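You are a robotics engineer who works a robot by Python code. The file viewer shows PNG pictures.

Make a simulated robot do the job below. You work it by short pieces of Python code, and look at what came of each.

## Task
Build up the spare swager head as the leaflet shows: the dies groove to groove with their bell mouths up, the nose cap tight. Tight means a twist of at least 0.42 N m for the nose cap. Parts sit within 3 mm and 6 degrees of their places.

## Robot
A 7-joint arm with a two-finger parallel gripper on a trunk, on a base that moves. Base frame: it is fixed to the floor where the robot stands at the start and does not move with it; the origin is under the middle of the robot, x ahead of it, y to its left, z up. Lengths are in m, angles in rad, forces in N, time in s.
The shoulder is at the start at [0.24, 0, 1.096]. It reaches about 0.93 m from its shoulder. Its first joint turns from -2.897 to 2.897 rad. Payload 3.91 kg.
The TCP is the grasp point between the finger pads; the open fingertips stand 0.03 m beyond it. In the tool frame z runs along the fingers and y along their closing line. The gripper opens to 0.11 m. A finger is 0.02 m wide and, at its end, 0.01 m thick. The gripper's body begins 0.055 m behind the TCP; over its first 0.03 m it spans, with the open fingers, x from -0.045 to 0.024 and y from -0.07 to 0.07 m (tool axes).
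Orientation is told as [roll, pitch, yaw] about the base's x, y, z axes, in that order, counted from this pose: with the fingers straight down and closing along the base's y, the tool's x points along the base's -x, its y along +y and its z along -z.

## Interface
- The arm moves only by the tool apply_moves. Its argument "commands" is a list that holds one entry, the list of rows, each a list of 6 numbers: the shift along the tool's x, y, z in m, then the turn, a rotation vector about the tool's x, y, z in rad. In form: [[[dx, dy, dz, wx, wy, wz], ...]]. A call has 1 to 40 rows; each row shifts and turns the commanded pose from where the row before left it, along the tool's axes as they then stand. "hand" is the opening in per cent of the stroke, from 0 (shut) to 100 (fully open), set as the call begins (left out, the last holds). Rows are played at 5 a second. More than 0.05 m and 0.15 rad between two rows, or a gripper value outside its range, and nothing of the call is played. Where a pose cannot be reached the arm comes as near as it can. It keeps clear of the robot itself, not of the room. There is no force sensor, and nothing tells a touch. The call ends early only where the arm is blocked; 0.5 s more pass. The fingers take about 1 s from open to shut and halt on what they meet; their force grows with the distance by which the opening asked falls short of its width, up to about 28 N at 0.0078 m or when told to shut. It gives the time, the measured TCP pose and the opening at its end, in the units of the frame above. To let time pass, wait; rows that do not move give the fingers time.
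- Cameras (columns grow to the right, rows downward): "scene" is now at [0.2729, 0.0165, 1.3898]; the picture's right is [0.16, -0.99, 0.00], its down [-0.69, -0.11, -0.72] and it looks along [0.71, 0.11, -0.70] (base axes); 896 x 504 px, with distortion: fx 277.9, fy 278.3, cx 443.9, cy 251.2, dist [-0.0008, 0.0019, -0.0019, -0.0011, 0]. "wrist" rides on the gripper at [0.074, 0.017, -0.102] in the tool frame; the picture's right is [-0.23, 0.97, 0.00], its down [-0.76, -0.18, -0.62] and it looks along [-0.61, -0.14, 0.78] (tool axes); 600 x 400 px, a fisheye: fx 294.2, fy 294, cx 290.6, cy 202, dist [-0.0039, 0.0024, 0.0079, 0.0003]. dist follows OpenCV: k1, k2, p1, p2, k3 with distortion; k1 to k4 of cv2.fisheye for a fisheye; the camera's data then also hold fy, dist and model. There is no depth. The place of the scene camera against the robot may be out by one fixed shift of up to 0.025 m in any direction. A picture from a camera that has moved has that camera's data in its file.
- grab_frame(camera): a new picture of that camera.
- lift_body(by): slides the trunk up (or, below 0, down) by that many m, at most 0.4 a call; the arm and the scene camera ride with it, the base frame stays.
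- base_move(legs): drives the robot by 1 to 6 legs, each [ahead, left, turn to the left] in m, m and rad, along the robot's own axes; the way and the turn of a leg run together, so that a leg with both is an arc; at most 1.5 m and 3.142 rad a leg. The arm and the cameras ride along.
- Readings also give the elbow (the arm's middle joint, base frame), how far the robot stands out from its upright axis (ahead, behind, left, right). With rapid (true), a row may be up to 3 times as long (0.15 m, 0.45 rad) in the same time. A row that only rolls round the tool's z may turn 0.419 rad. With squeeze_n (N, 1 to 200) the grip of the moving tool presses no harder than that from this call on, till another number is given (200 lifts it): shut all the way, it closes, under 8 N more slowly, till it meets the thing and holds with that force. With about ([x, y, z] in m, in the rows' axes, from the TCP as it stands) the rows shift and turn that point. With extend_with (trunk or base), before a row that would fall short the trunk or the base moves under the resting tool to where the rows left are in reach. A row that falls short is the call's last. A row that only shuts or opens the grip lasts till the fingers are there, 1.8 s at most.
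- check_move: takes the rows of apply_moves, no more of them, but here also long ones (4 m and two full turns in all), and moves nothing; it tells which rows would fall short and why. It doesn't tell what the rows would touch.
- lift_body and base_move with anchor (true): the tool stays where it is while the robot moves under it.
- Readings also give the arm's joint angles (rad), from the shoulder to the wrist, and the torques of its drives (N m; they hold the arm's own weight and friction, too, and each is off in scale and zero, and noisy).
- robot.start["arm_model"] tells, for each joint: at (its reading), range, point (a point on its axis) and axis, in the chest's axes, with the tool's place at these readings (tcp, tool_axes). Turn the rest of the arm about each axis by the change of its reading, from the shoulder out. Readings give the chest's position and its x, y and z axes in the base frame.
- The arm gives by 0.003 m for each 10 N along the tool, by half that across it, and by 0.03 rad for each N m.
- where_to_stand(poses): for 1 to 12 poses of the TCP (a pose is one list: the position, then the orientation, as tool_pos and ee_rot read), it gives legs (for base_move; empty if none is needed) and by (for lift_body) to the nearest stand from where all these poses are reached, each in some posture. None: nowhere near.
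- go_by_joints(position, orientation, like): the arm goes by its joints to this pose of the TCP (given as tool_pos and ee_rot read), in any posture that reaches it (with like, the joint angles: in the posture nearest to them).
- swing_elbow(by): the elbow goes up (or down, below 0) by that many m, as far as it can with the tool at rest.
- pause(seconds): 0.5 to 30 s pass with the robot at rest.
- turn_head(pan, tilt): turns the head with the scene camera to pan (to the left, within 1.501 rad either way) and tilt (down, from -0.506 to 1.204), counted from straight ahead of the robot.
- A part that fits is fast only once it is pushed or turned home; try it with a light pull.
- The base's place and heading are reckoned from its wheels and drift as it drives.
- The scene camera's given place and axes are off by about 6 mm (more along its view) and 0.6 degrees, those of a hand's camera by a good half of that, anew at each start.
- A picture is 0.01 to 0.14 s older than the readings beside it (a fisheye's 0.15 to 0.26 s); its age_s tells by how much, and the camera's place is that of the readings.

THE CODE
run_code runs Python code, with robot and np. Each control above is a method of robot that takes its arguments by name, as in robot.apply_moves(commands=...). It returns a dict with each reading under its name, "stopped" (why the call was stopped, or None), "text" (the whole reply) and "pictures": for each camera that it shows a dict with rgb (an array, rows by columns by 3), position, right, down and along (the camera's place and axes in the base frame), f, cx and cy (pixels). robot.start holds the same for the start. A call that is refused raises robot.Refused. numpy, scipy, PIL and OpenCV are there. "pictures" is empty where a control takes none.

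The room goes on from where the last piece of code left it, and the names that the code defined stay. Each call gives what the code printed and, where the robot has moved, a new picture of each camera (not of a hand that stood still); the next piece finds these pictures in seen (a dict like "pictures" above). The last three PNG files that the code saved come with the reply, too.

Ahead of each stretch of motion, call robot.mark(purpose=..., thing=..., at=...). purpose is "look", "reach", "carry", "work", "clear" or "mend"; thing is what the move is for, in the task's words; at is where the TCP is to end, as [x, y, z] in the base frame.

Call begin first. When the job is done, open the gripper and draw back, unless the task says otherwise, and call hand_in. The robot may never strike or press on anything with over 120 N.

Request:
begin()

```text
The code runs in /workdir/runs/start0.
time_s: 0.0
tool_pos: [0.453, 0.2178, 1.0398]
ee_rot: [0.0, 0.001, -0.001]
grip_width: 0.1101
joint angles: [-1.957, 1.634, 1.101, 2.358, 1.183, 1.848, 2.672]
joint torques: [-0.18, 12.08, -7.15, -2.25, -0.03, 0.07, -0.04]
elbow: [0.1325, 0.342, 1.1343]
trunk travel left (down, up): [-0.611, 0.071]
robot x, y, heading: [0.0014, -0.0003, -0.002]
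stands out: [0.503, 0.34, 0.415, 0.34]
chest position: [0.1404, 0.0006, 1.0959]
chest axes: [[1.0, 0.0, 0.0], [0.0, 1.0, 0.0], [0.0, 0.0, 1.0]]
head pan, tilt: [0.159, 0.77]
at 0 s; pictures: scene, wrist
```

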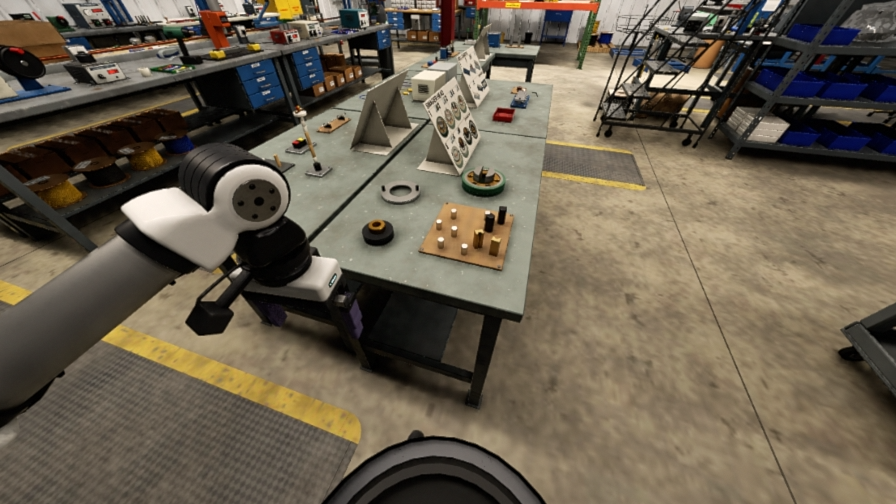

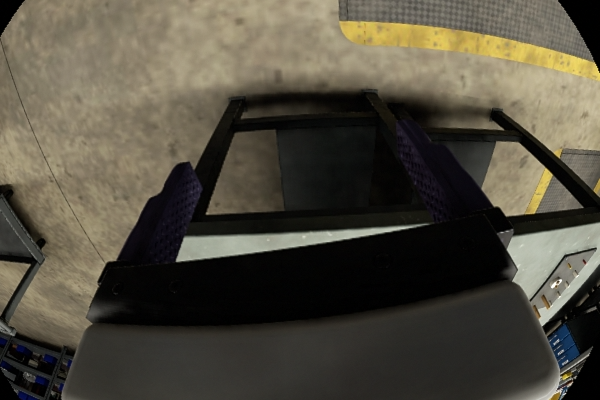

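```python
import numpy as np, cv2
from PIL import Image
s=robot.start
for k,v in s.items():
    if k not in('pictures',): print(k, v)
for c,p in s['pictures'].items():
    print(c,{k:v for k,v in p.items() if k!='rgb'})
im=s['pictures']['scene']['rgb']
Image.fromarray(im[60:300,330:570]).resize((1200,1200),Image.LANCZOS).save('a.png')
```

```text
stopped None
text time_s: 0.0
tool_pos: [0.453, 0.2178, 1.0398]
ee_rot: [0.0, 0.001, -0.001]
grip_width: 0.1101
joint angles: [-1.957, 1.634, 1.101, 2.358, 1.183, 1.848, 2.672]
joint torques: [-0.18, 12.08, -7.15, -2.25, -0.03, 0.07, -0.04]
elbow: [0.1325, 0.342, 1.1343]
trunk travel left (down, up): [-0.611, 0.071]
robot x, y, heading: [0.0014, -0.0003, -0.002]
stands out: [0.503, 0.34, 0.415, 0.34]
chest position: [0.1404, 0.0006, 1.0959]
chest axes: [[1.0, 0.0, 0.0], [0.0, 1.0, 0.0], [0.0, 0.0, 1.0]]
head pan, tilt: [0.159, 0.77]
time_s 0.0
tool_pos [0.453, 0.2178, 1.0398]
ee_rot [0.0, 0.001, -0.001]
grip_width 0.1101
joint angles [-1.957, 1.634, 1.101, 2.358, 1.183, 1.848, 2.672]
joint torques [-0.18, 12.08, -7.15, -2.25, -0.03, 0.07, -0.04]
elbow [0.1325, 0.342, 1.1343]
trunk travel left (down, up) [-0.611, 0.071]
robot x, y, heading [0.0014, -0.0003, -0.002]
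stands out [0.503, 0.34, 0.415, 0.34]
chest position [0.1404, 0.0006, 1.0959]
chest axes [[1.0, 0.0, 0.0], [0.0, 1.0, 0.0], [0.0, 0.0, 1.0]]
head pan, tilt [0.159, 0.77]
arm_model {'at': [-1.95686, 1.63276, 1.102, 2.35724, 1.18368, 1.849, 2.6714], 'range': [[-2.86234, 2.86234], [-1.15192, 2.16421], [-2.56563, 2.56563], [0.03491, 2.56563], [-2.86234, 2.86234], [-2.00713, 2.00713], [-3.00197, 3.00197]], 'point': [[0.1, 0.0, 0.1], [0.1, 0.0, 0.0], [0.0594, 0.0999, 0.0067], [-0.0058, 0.3438, 0.0382], [0.1045, 0.3244, 0.0827], [0.3144, 0.2178, 0.1499], [0.3144, 0.2178, 0.0799]], 'axis': [[0.0, 0.0, -1.0], [0.9264, 0.3766, 0.0], [-0.3759, 0.9246, 0.062], [0.3978, 0.2214, -0.8904], [0.8573, -0.4355, 0.2747], [0.4529, 0.8916, -0.0001], [0.0, -0.0001, -1.0]], 'slides': [False, False, False, False, False, False, False], 'tcp': [0.3144, 0.2178, -0.0551], 'tool_axes': [[-1.0, -0.0002, 0.0], [-0.0002, 1.0, -0.0001], [0.0, -0.0001, -1.0]]}
scene {'position': array([0.2729, 0.0165, 1.3898]), 'right': array([ 0.1575, -0.9875,  0.    ]), 'down': array([-0.6871, -0.1096, -0.7182]), 'along': array([ 0.7092,  0.1131, -0.6958]), 'f': 277.9, 'cx': 443.9, 'cy': 251.2, 'fy': 278.3, 'dist': array([-0.0008,  0.0019, -0.0019, -0.0011,  0.    ]), 'model': 'radial', 'age_s': 0.037}
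wrist {'position': array([0.3814, 0.2346, 1.1416]), 'right': array([ 2.269e-01,  9.739e-01, -5.000e-04]), 'down': array([ 0.7618, -0.1771,  0.6232]), 'along': array([ 0.6069, -0.1418, -0.7821]), 'f': 294.2, 'cx': 290.6, 'cy': 202.0, 'fy': 294.0, 'dist': array([-0.0039,  0.0024,  0.0079,  0.0003]), 'model': 'fisheye', 'age_s': 0.199}
at 0 s; pictures: a.png
```

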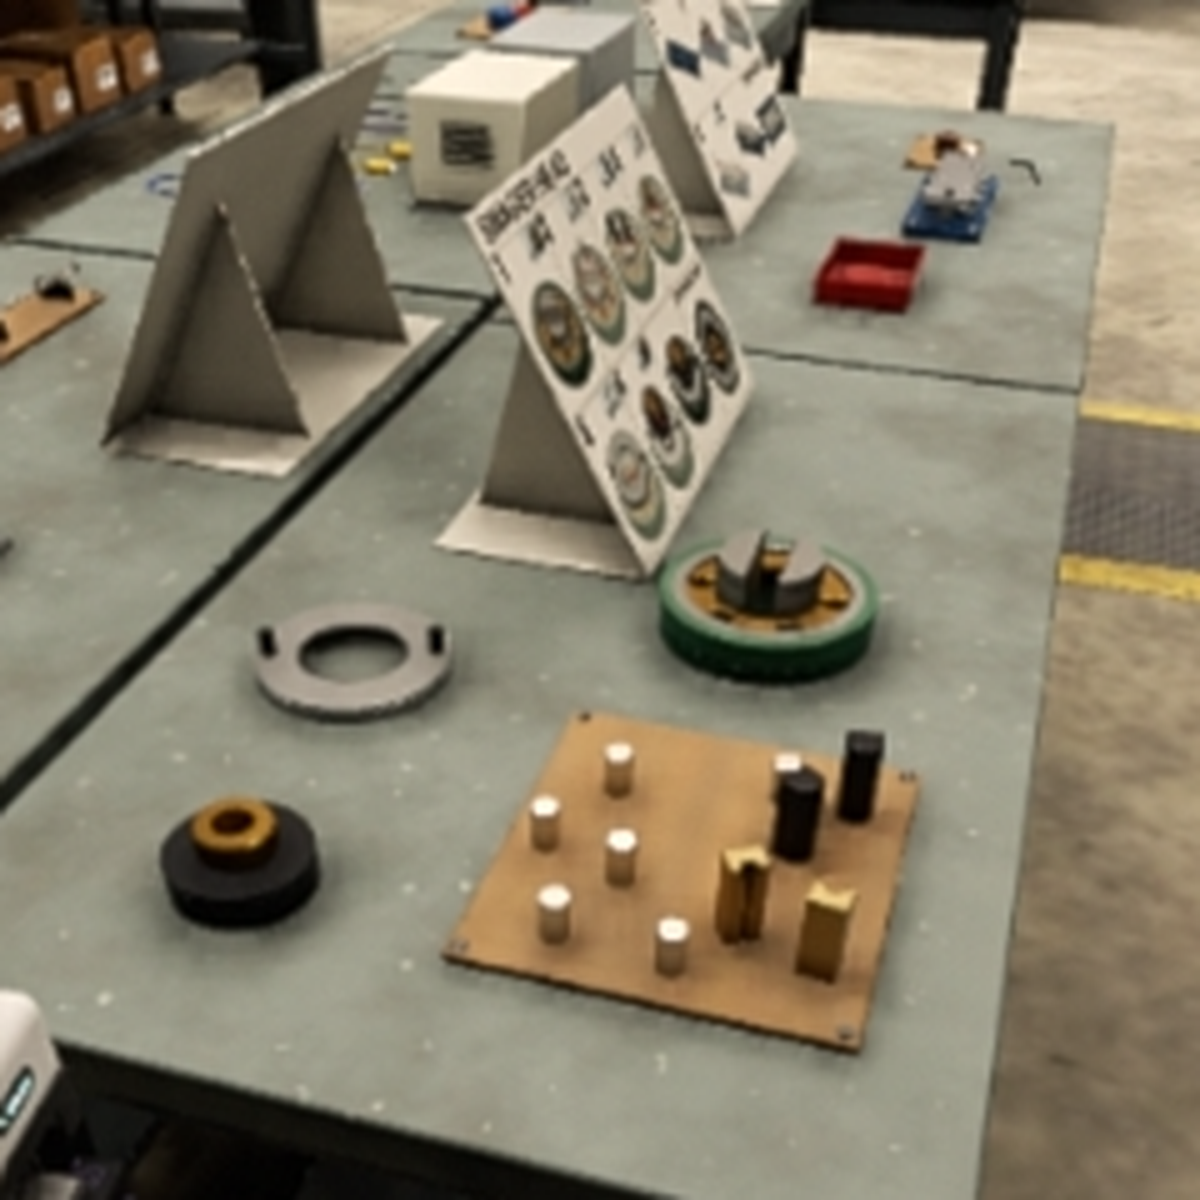

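```python
from scipy.spatial.transform import Rotation as Rot
def ray(p,u,v):
    K=np.array([[p['f'],0,p['cx']],[0,p['fy'],p['cy']],[0,0,1.]])
    pt=np.array([[[u,v]]],float)
    if p['model']=='fisheye': x,y=cv2.fisheye.undistortPoints(pt,K,np.array(p['dist'],float))[0,0]
    else: x,y=cv2.undistortPoints(pt,K,np.array(p['dist'],float))[0,0]
    d=x*np.array(p['right'])+y*np.array(p['down'])+np.array(p['along'])
    return d/np.linalg.norm(d)
def hit(p,u,v,z):
    d=ray(p,u,v); o=np.array(p['position']); return o+d*(z-o[2])/d[2]
def proj(p,X):
    X=np.atleast_2d(np.array(X,float))-np.array(p['position'])
    Xc=np.stack([X@p['right'],X@p['down'],X@p['along']],1)
    K=np.array([[p['f'],0,p['cx']],[0,p['fy'],p['cy']],[0,0,1.]])
    if p['model']=='fisheye': uv=cv2.fisheye.projectPoints(Xc[None],np.zeros(3),np.zeros(3),K,np.array(p['dist'],float))[0][0]
    else: uv=cv2.projectPoints(Xc,np.zeros(3),np.zeros(3),K,np.array(p['dist'],float))[0][:,0]
    return uv
def crop(p,x0,y0,x1,y1,sc,name,grid=True):
    im=Image.fromarray(p['rgb'][y0:y1,x0:x1]).resize(((x1-x0)*sc,(y1-y0)*sc),Image.BICUBIC)
    a=np.array(im)
    if grid:
        st=10 if sc>=6 else 20
        for x in range((x0//st+1)*st,x1,st):
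            X=int((x-x0+.5)*sc); cv2.line(a,(X,0),(X,8),(255,255,0),1); cv2.putText(a,str(x),(X-12,20),0,0.4,(255,255,0),1)
        for y in range((y0//st+1)*st,y1,st):
            Y=int((y-y0+.5)*sc); cv2.line(a,(0,Y),(8,Y),(255,255,0),1); cv2.putText(a,str(y),(10,Y+4),0,0.4,(255,255,0),1)
    Image.fromarray(a).save(name); return a
P0=s['pictures']['scene']
print('foot',hit(P0,472,405,0))
for z in (0.7,0.75,0.8,0.85,0.9):
    print(z,[hit(P0,*uv,z).round(3) for uv in [(521,317),(546,140),(350,272),(483,187),(400,194),(378,236),(467,240)]])
crop(P0,300,230,560,430,4,'a.png')
```

```text
foot [ 0.7100936 -0.0446236  0.       ]
0.7 [array([ 0.743, -0.133,  0.7  ]), array([ 2.027, -0.331,  0.7  ]), array([0.829, 0.42 , 0.7  ]), array([1.43 , 0.016, 0.7  ]), array([1.311, 0.383, 0.7  ]), array([1.018, 0.387, 0.7  ]), array([1.049, 0.053, 0.7  ])]
0.75 [array([ 0.709, -0.122,  0.75 ]), array([ 1.9  , -0.306,  0.75 ]), array([0.789, 0.391, 0.75 ]), array([1.346, 0.016, 0.75 ]), array([1.236, 0.356, 0.75 ]), array([0.964, 0.36 , 0.75 ]), array([0.992, 0.05 , 0.75 ])]
0.8 [array([ 0.675, -0.111,  0.8  ]), array([ 1.773, -0.28 ,  0.8  ]), array([0.749, 0.361, 0.8  ]), array([1.262, 0.016, 0.8  ]), array([1.16, 0.33, 0.8 ]), array([0.91 , 0.334, 0.8  ]), array([0.936, 0.048, 0.8  ])]
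0.85 [array([ 0.641, -0.1  ,  0.85 ]), array([ 1.646, -0.255,  0.85 ]), array([0.708, 0.332, 0.85 ]), array([1.179, 0.016, 0.85 ]), array([1.085, 0.303, 0.85 ]), array([0.856, 0.307, 0.85 ]), array([0.88 , 0.045, 0.85 ])]
0.9 [array([ 0.607, -0.09 ,  0.9  ]), array([ 1.518, -0.23 ,  0.9  ]), array([0.668, 0.303, 0.9  ]), array([1.095, 0.016, 0.9  ]), array([1.01 , 0.277, 0.9  ]), array([0.802, 0.28 , 0.9  ]), array([0.824, 0.043, 0.9  ])]
at 0 s; pictures: a.png
```

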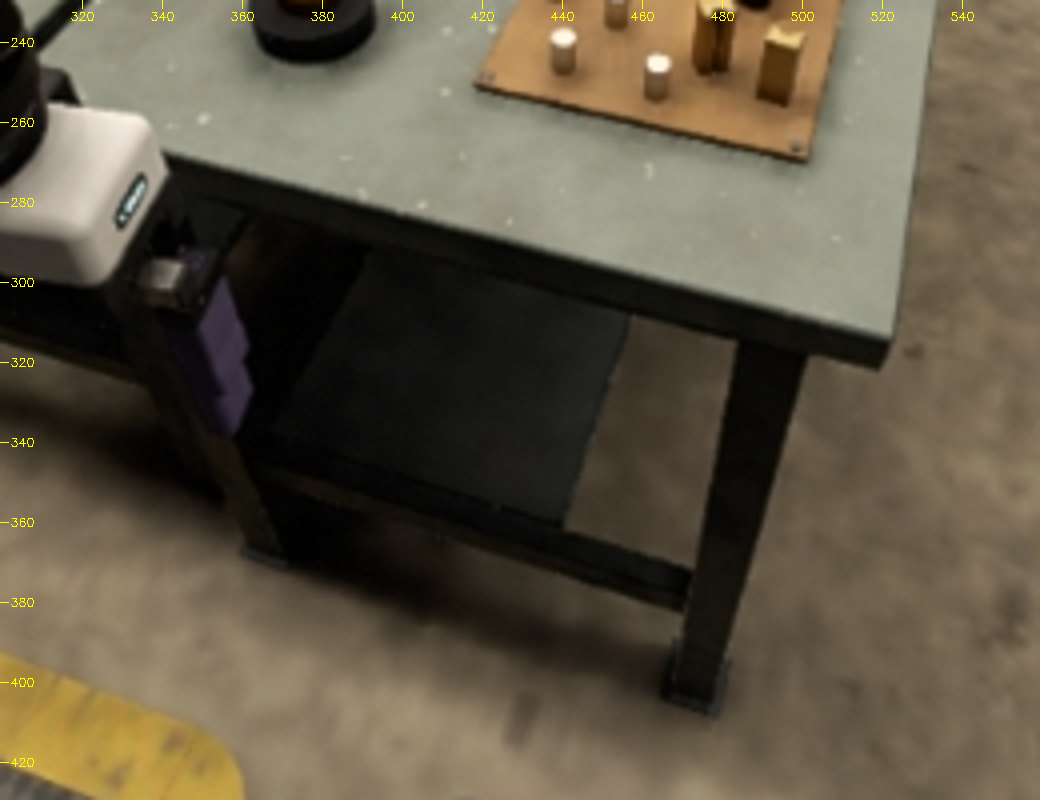

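```python
a=P0['rgb'].copy()
c0=np.array([0.675,-0.111]); uh=np.array([0.9885,-0.151]); vh=np.array([0.151,0.9885])
goal=c0+0.47*uh-0.44*vh; th=1.419
V=lambda t: np.array([[np.sin(t)/t,-(1-np.cos(t))/t],[(1-np.cos(t))/t,np.sin(t)/t]])
al=np.linalg.solve(V(th),goal); print(goal,al)
for t in np.linspace(0.2,1,5):
    c=V(th*t)@al*t
    pts=np.array([[c[0]+.36*np.cos(q),c[1]+.36*np.sin(q),0] for q in np.linspace(0,6.29,40)])
    uv=proj(P0,pts); cv2.polylines(a,[uv.astype(np.int32)],False,(255,0,0),1)
print(hit(P0,850,358,0), hit(P0,842,330,0.2))
Image.fromarray(a).save('a.png')
```

```text
[ 1.073155 -0.61691 ] [ 0.44903725 -1.27114869]
[ 1.23391849 -1.93914296  0.        ] [ 1.24661523 -1.74071623  0.2       ]
at 0 s; pictures: a.png
```

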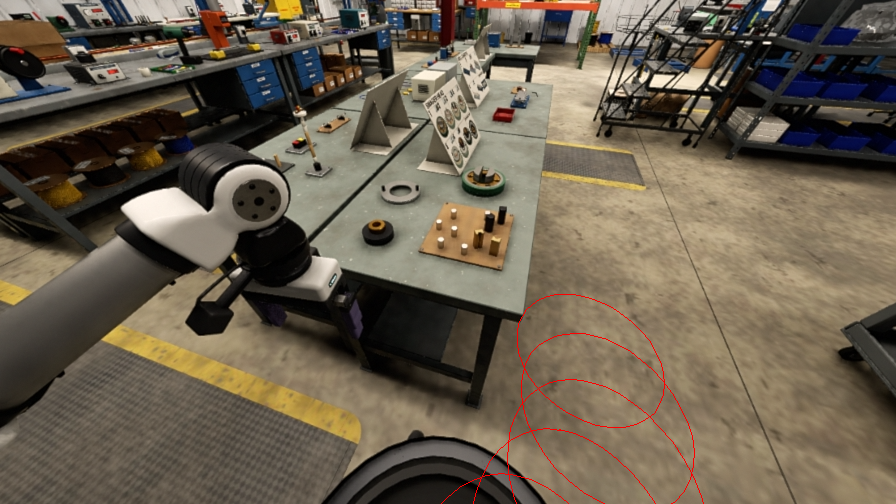

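```python
robot.mark(purpose="reach", thing="swager head parts on the bench", at=[0.93,-0.14,1.04])
r=robot.base_move(legs=[[float(al[0]),float(al[1]),th]])
print(r['text'])
```

```text
time_s: 10.1
tool_pos: [0.909, -0.1438, 1.0401]
ee_rot: [0.0, 0.002, 1.458]
grip_width: 0.1101
joint angles: [-1.957, 1.634, 1.101, 2.358, 1.183, 1.848, 2.672]
joint torques: [-0.19, 12.41, -6.66, -2.51, 0.0, 0.1, -0.1]
elbow: [0.7484, -0.4479, 1.1332]
trunk travel left (down, up): [-0.611, 0.071]
robot x, y, heading: [1.0722, -0.6192, 1.458]
stands out: [0.504, 0.34, 0.415, 0.34]
chest position: [1.0892, -0.4801, 1.0963]
chest axes: [[0.114, 0.9935, -0.0005], [-0.9935, 0.114, 0.0005], [0.0006, 0.0004, 1.0]]
head pan, tilt: [0.159, 0.77]
cut short: leg 1
at 10 s; pictures: scene, wrist
```

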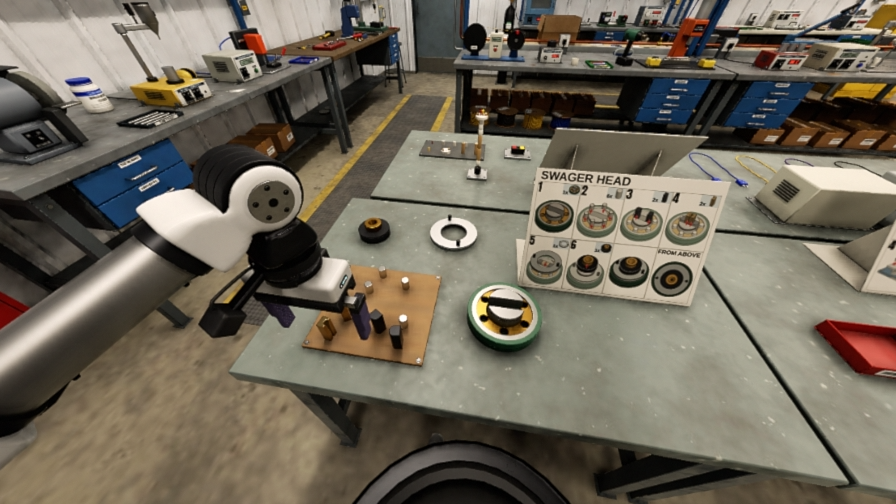

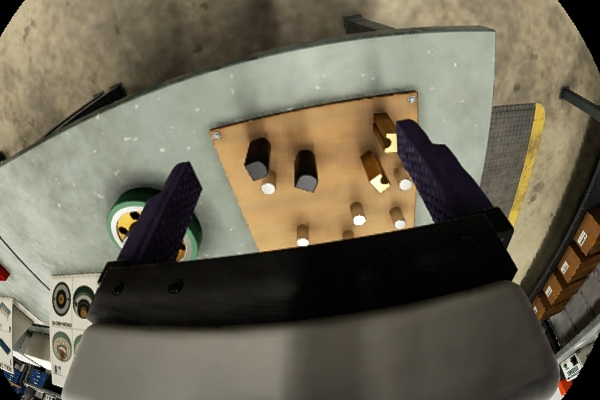

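```python
print(r['stopped'])
P1=seen['scene']; W1=seen['wrist']
crop(P1,515,160,735,310,6,'a.png',False)
crop(P1,290,200,560,380,5,'b.png')
crop(W1,190,70,440,270,5,'c.png')
```

```text
None
at 10 s; pictures: a.png, b.png, c.png
```

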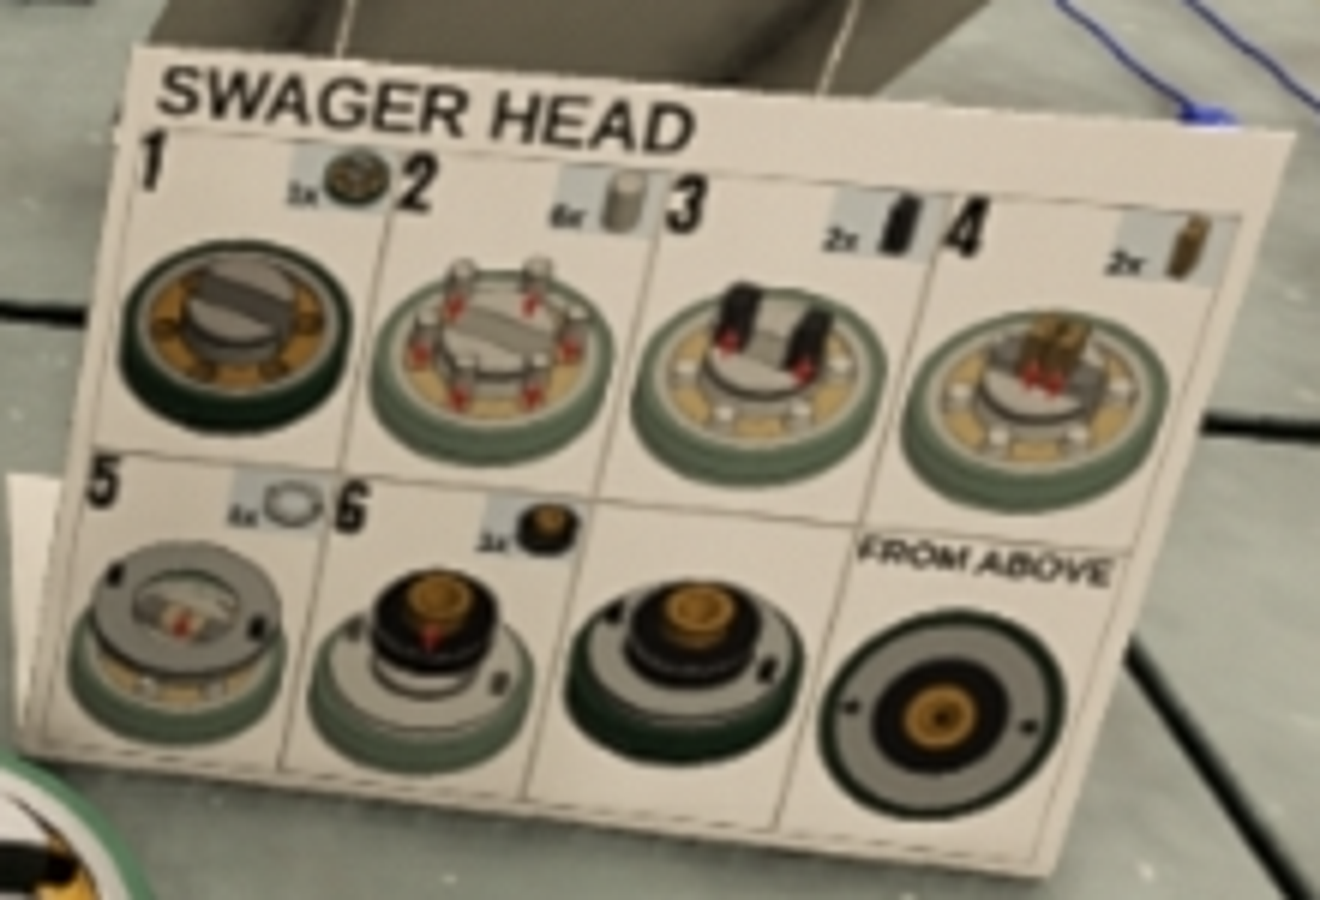

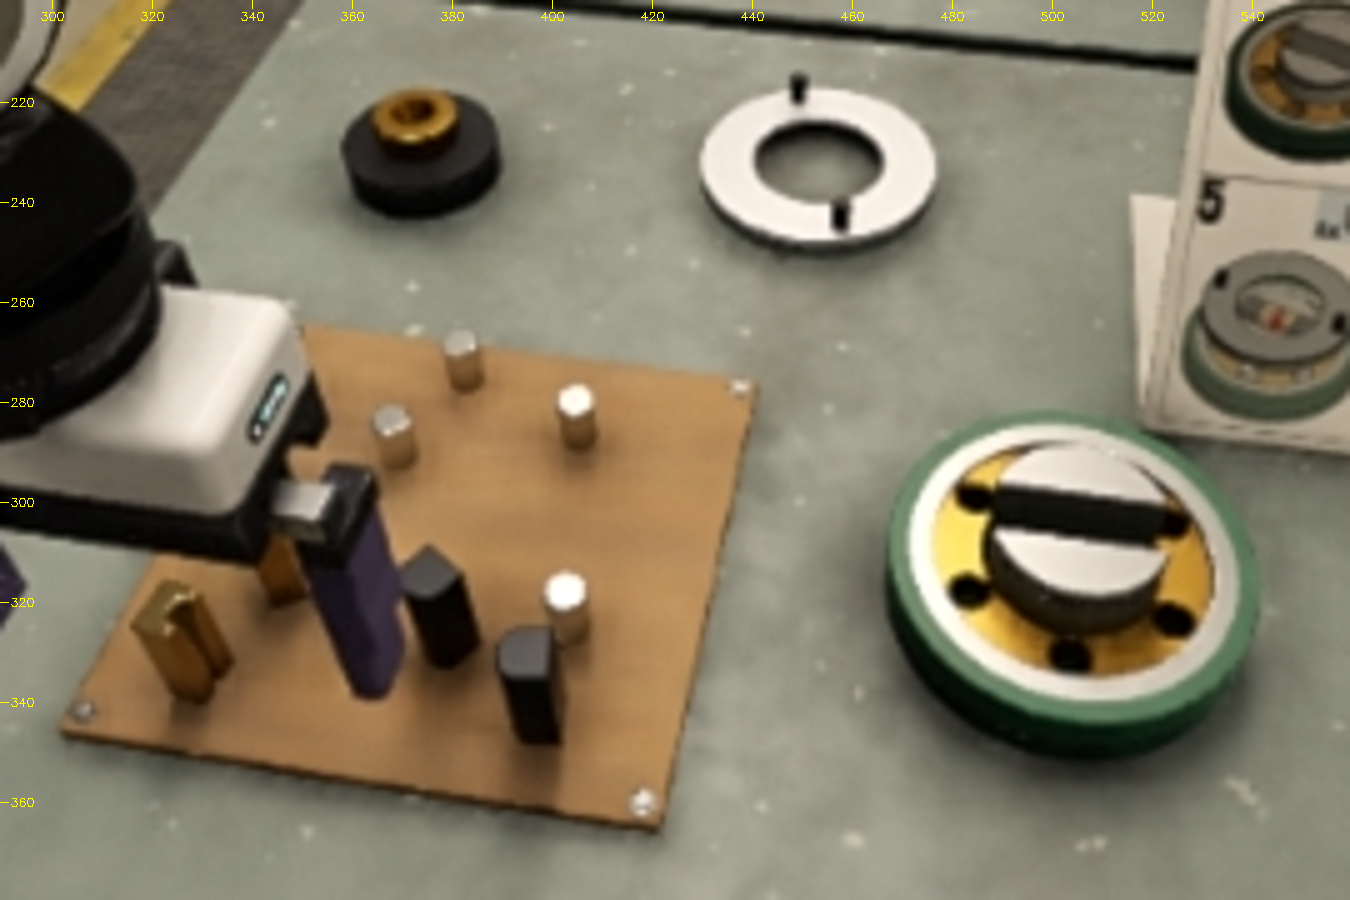

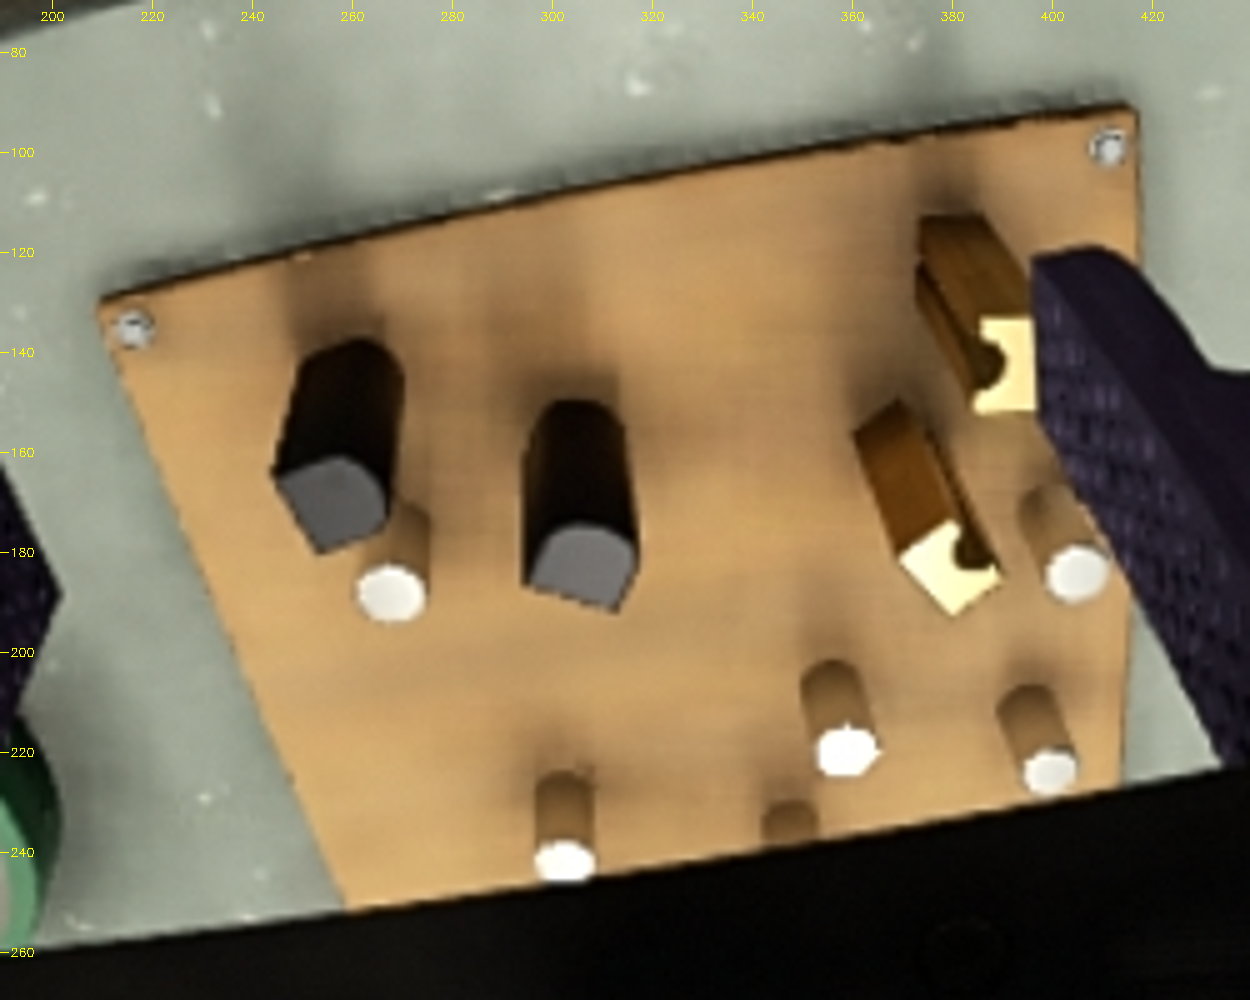

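```python
def tri(obs):
    A=np.zeros((3,3)); b=np.zeros(3); L=[]
    for p,u,v in obs:
        d=ray(p,u,v); M=np.eye(3)-np.outer(d,d); o=np.array(p['position']); A+=M; b+=M@o; L.append((M,o))
    X=np.linalg.solve(A,b); return X,[round(float(np.linalg.norm(M@(X-o))),4) for M,o in L]
for n,o in dict(nr=[(P1,418,359.7),(W1,216,135)],nl=[(P1,306,341.5),(W1,411,98.7)],r1=[(P1,402.5,317.7),(W1,267.7,188)],r2=[(P1,404.7,280),(W1,302.5,242)],r3=[(P1,368,284),(W1,359,219.7)],
   b1=[(P1,395,329.5),(W1,256,170)],b2=[(P1,375.5,314),(W1,306,182)]).items():
    print(n,*tri(o))
print({k:v for k,v in P1.items() if k!='rgb'}); print({k:v for k,v in W1.items() if k!='rgb'})
crop(W1,350,100,420,200,12,'a.png')
crop(P0,465,195,515,265,16,'b.png')
crop(P1,455,270,555,360,12,'c.png')
```

```text
nr [ 1.02175469 -0.09657721  0.82220217] [0.0062, 0.0062]
nl [ 0.79898172 -0.08945863  0.87058427] [0.0049, 0.0049]
r1 [ 0.981609   -0.01701873  0.85084809] [0.0073, 0.0073]
r2 [0.97139838 0.09567473 0.84505076] [0.0077, 0.0077]
r3 [0.88229489 0.07939748 0.84537927] [0.0072, 0.0072]
b1 [ 0.97550362 -0.06210766  0.87864361] [0.0069, 0.0069]
b2 [ 0.92903594 -0.02881596  0.8796525 ] [0.0075, 0.0075]
{'position': array([ 1.0883, -0.3463,  1.3897]), 'right': array([ 9.99e-01,  4.39e-02, -6.00e-04]), 'down': array([ 0.0302, -0.6955, -0.7179]), 'along': array([-0.0319,  0.7172, -0.6962]), 'f': 277.9, 'cx': 443.9, 'cy': 251.2, 'fy': 278.3, 'dist': array([-0.0008,  0.0019, -0.0019, -0.0011,  0.    ]), 'model': 'radial', 'age_s': 0.039}
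{'position': array([ 0.8837, -0.2148,  1.1422]), 'right': array([-0.9419,  0.3358,  0.001 ]), 'down': array([0.263 , 0.7359, 0.6239]), 'along': array([ 0.2088,  0.5879, -0.7816]), 'f': 294.2, 'cx': 290.6, 'cy': 202.0, 'fy': 294.0, 'dist': array([-0.0039,  0.0024,  0.0079,  0.0003]), 'model': 'fisheye', 'age_s': 0.201}
at 10 s; pictures: a.png, b.png, c.png
```

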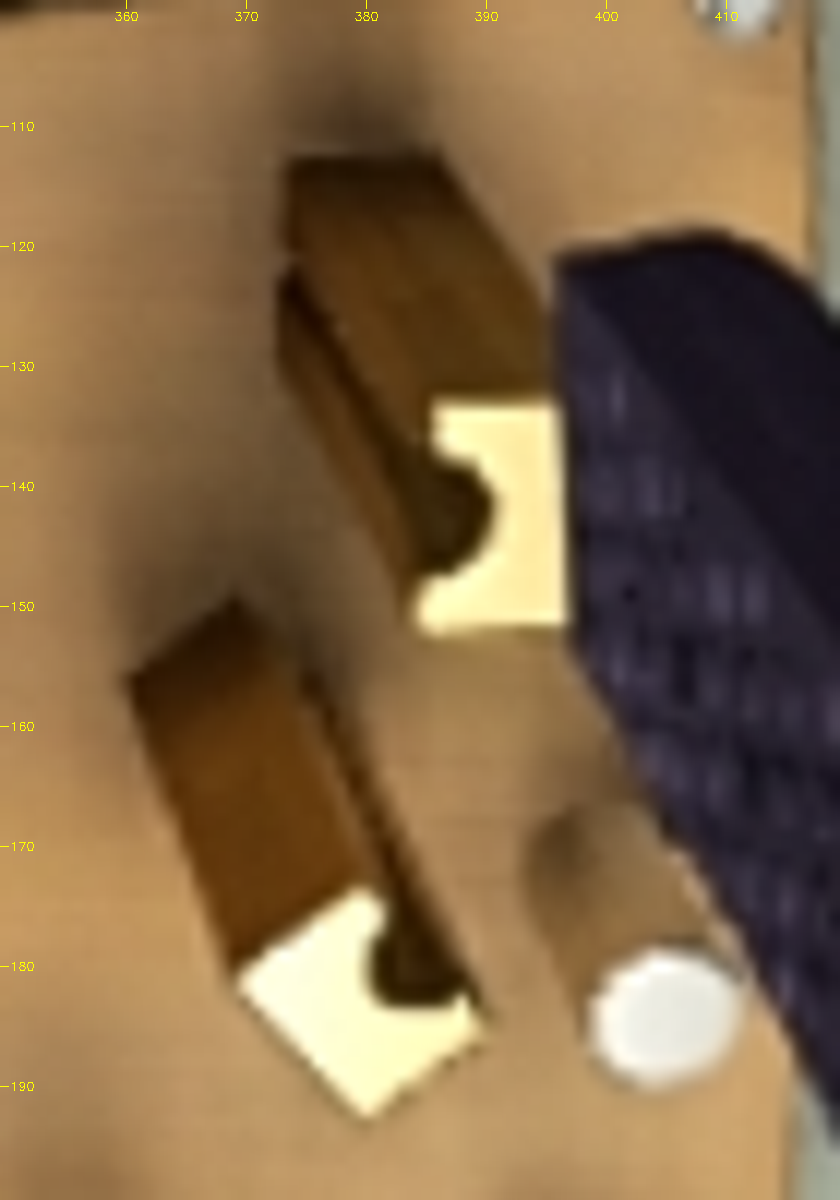

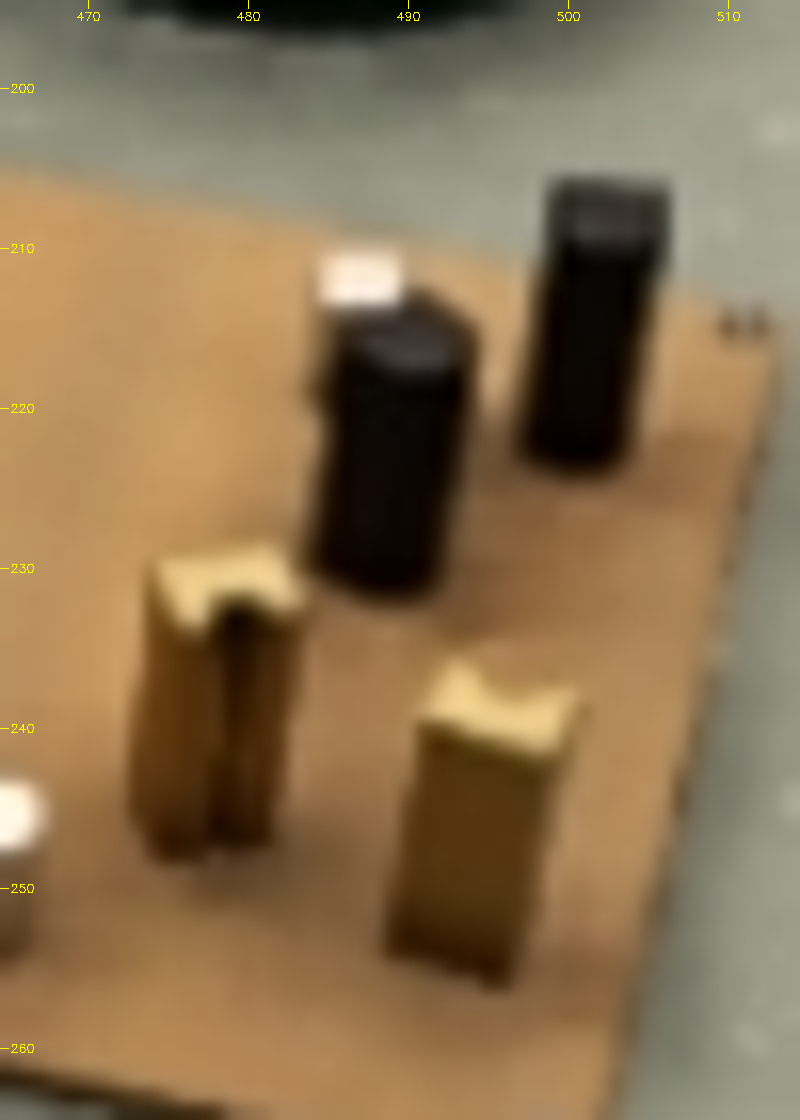

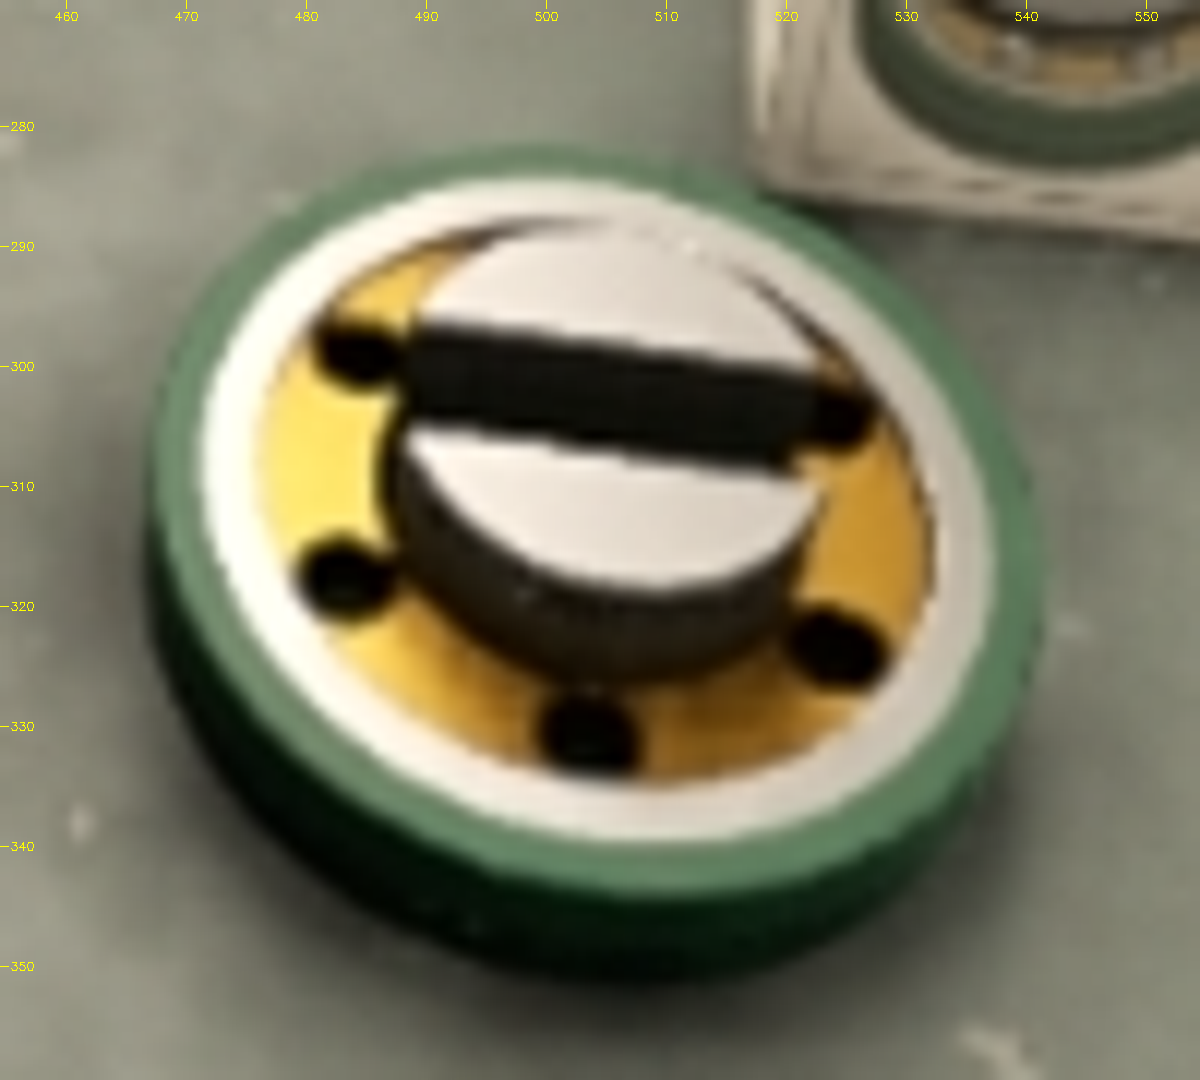

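```python
R0=np.diag([-1.,1,-1])
def Rof(rpy): return Rot.from_euler('xyz',rpy).as_matrix()@R0
def Ryaw(y): return Rof([0,0,y])
def rpy_of(R): return Rot.from_matrix(R@R0).as_euler('xyz')
cur=dict(p=np.array(r['tool_pos']),R=Rof([0,0,r['ee_rot'][2]]))
LOG=[]   # (name, wrist picture, scene picture, reading, commanded pose)
LOG.append(dict(n='W1',w=W1,s=P1,r={k:v for k,v in r.items() if k!='pictures'},p=cur['p'].copy(),R=cur['R'].copy()))
def rows_from(poses,p=None,R=None):
    p=cur['p'] if p is None else p; R=cur['R'] if R is None else R
    rows=[]
    for q,Q in poses:
        rows.append([float(x) for x in np.r_[R.T@(q-p),Rot.from_matrix(R.T@Q).as_rotvec()]]); p,R=q,Q
    return rows
def path(wps,vmax=0.04,wmax=0.13,blend=0.03,nmin=2):
    """wps: list of (pos,yaw); smooth timed path from cur through rounded corners"""
    y0=cur.get('yaw',rpy_of(cur['R'])[2])
    pts=[np.r_[cur['p'],y0]]+[np.r_[np.array(p,float),y] for p,y in wps]
    sc=np.array([1,1,1,vmax/wmax]); D=[pts[0]]
    for i in range(1,len(pts)-1):
        a_,b_,c_=pts[i-1],pts[i],pts[i+1]
        la=np.linalg.norm((b_-a_)*sc); lb=np.linalg.norm((c_-b_)*sc); d=min(blend,la*.5,lb*.5)
        s0=b_+(a_-b_)*d/max(la,1e-9); s1=b_+(c_-b_)*d/max(lb,1e-9)
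        for t in np.linspace(0,1,12): D.append((1-t)**2*s0+2*t*(1-t)*b_+t*t*s1)
    D.append(pts[-1]); D=np.array(D)
    dD=np.diff(D,axis=0)
    L=np.r_[0,np.cumsum(np.maximum(np.linalg.norm(dD[:,:3],axis=1)/vmax,np.abs(dD[:,3])/wmax)+1e-9)]
    n=max(nmin,int(np.ceil(L[-1]+2)))
    w=np.minimum(1,np.minimum(np.arange(n)+1,n-np.arange(n))/np.array(2.5))
    while w.sum()<L[-1]:
        n+=1; w=np.minimum(1,np.minimum(np.arange(n)+1,n-np.arange(n))/2.5)
    S=np.cumsum(w)/w.sum()*L[-1]
    out=np.stack([np.interp(S,L,D[:,k]) for k in range(4)],1)
    return out
def play(out,hand=None,name='',**kw):
    global r
    poses=[(o[:3].copy(),Ryaw(o[3])) for o in out]
    for i in range(0,len(poses),40):
        ch=poses[i:i+40]; args=dict(commands=[rows_from(ch)],**kw)
        if hand is not None: args['hand']=hand
        r=robot.apply_moves(**args)
        cur['p'],cur['R']=ch[-1]; cur['yaw']=out[i:i+40][-1][3]
        if r['stopped'] or 'short' in r['text']: print('!!!',r['text']); break
    snap(name); return r
def snap(name):
    w=robot.grab_frame(camera='wrist'); sc_=robot.grab_frame(camera='scene')
    e=dict(n=name,w=w['pictures']['wrist'],s=sc_['pictures']['scene'],r={k:v for k,v in r.items() if k!='pictures'},p=cur['p'].copy(),R=cur['R'].copy())
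    LOG.append(e)
    print(len(LOG)-1,name,'t',r['time_s'],'cmd',cur['p'].round(4),round(cur.get('yaw',0),3),'err mm',((np.array(r['tool_pos'])-cur['p'])*1e3).round(1),'rot',r['ee_rot'],'grip',r['grip_width'],'q',r['joint angles'],'tq',r['joint torques'])
def go(wps,hand=None,name='',vmax=0.04,wmax=0.13,blend=0.03,nmin=2,**kw):
    return play(path(wps,vmax,wmax,blend,nmin),hand,name,**kw)
def chk(wps,**k):
    out=path(wps,**k); return robot.check_move(commands=[rows_from([(o[:3],Ryaw(o[3])) for o in out])])['text']
for n,uv in dict(r1=(267.7,188),r2=(302.5,242),r3=(359,219.7),r4=(399.5,224),r5=(405,184),b1=(256,170),b2=(306,182),d1=(379,183),d2=(392,142)).items(): print(n,hit(W1,*uv,0.85 if n[0]=='r' else 0.88).round(3))
print(chk([([0.97,0.09,0.96],1.57)]))
```

```text
r1 [ 0.981 -0.025  0.85 ]
r2 [0.97 0.08 0.85]
r3 [0.884 0.065 0.85 ]
r4 [0.829 0.095 0.85 ]
r5 [0.814 0.026 0.85 ]
b1 [ 0.974 -0.071  0.88 ]
b2 [ 0.929 -0.038  0.88 ]
d1 [ 0.851 -0.01   0.88 ]
d2 [ 0.829 -0.057  0.88 ]
every row is in reach
at 10 s; pictures: scene, wrist
```

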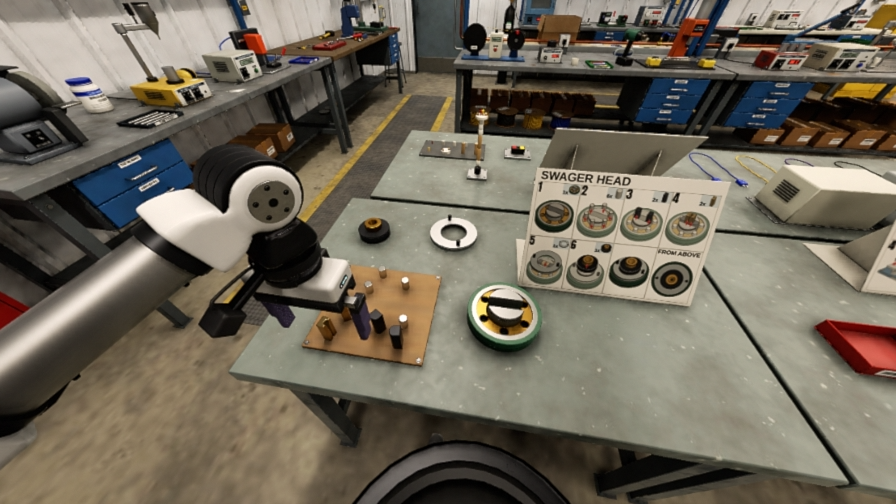

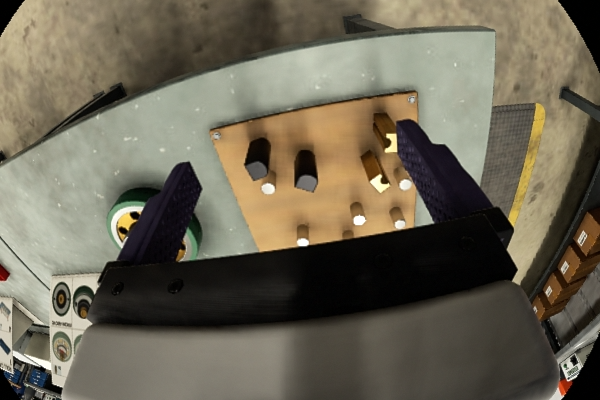

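```python
cur['yaw']=1.458
robot.mark(purpose="reach", thing="first roller", at=[0.97,0.08,0.87])
go([([0.97,0.07,0.97],1.57)],hand=32,name='above r2')
```

```text
1 above r2 t 12.1 cmd [0.97 0.07 0.97] 1.57 err mm [-0.6  1.4  0.1] rot [0.0, 0.002, 1.565] grip 0.0349 q [-1.356, 1.716, 1.468, 1.894, 1.398, 1.621, 2.482] tq [-0.82, 14.93, -9.12, -0.99, 0.07, 0.05, -0.12]
at 12 s; pictures: scene, wrist
```

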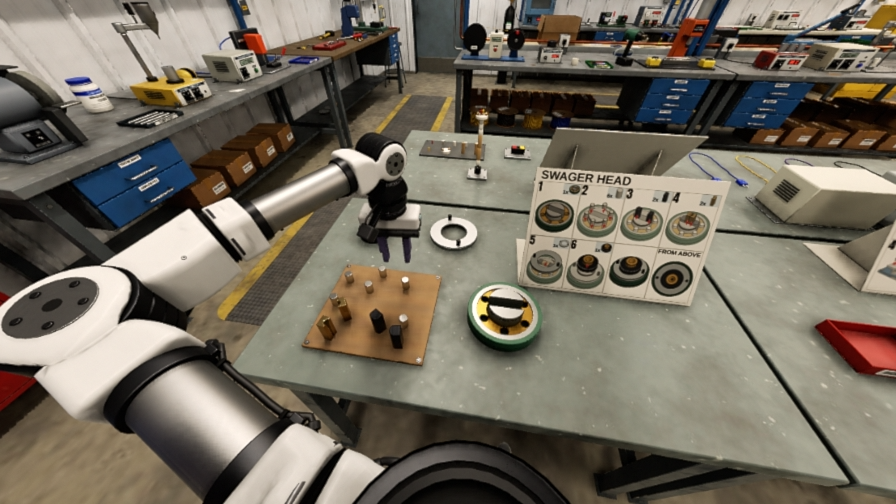

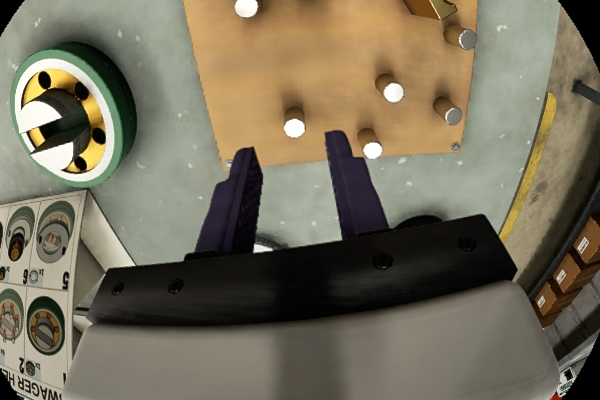

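```python
W2=LOG[1]['w']; P2=LOG[1]['s']
crop(W2,210,0,490,180,5,'a.png')
crop(W2,0,30,150,200,7,'b.png')
crop(P2,295,200,490,375,6,'c.png')
```

```text
at 12 s; pictures: a.png, b.png, c.png
```

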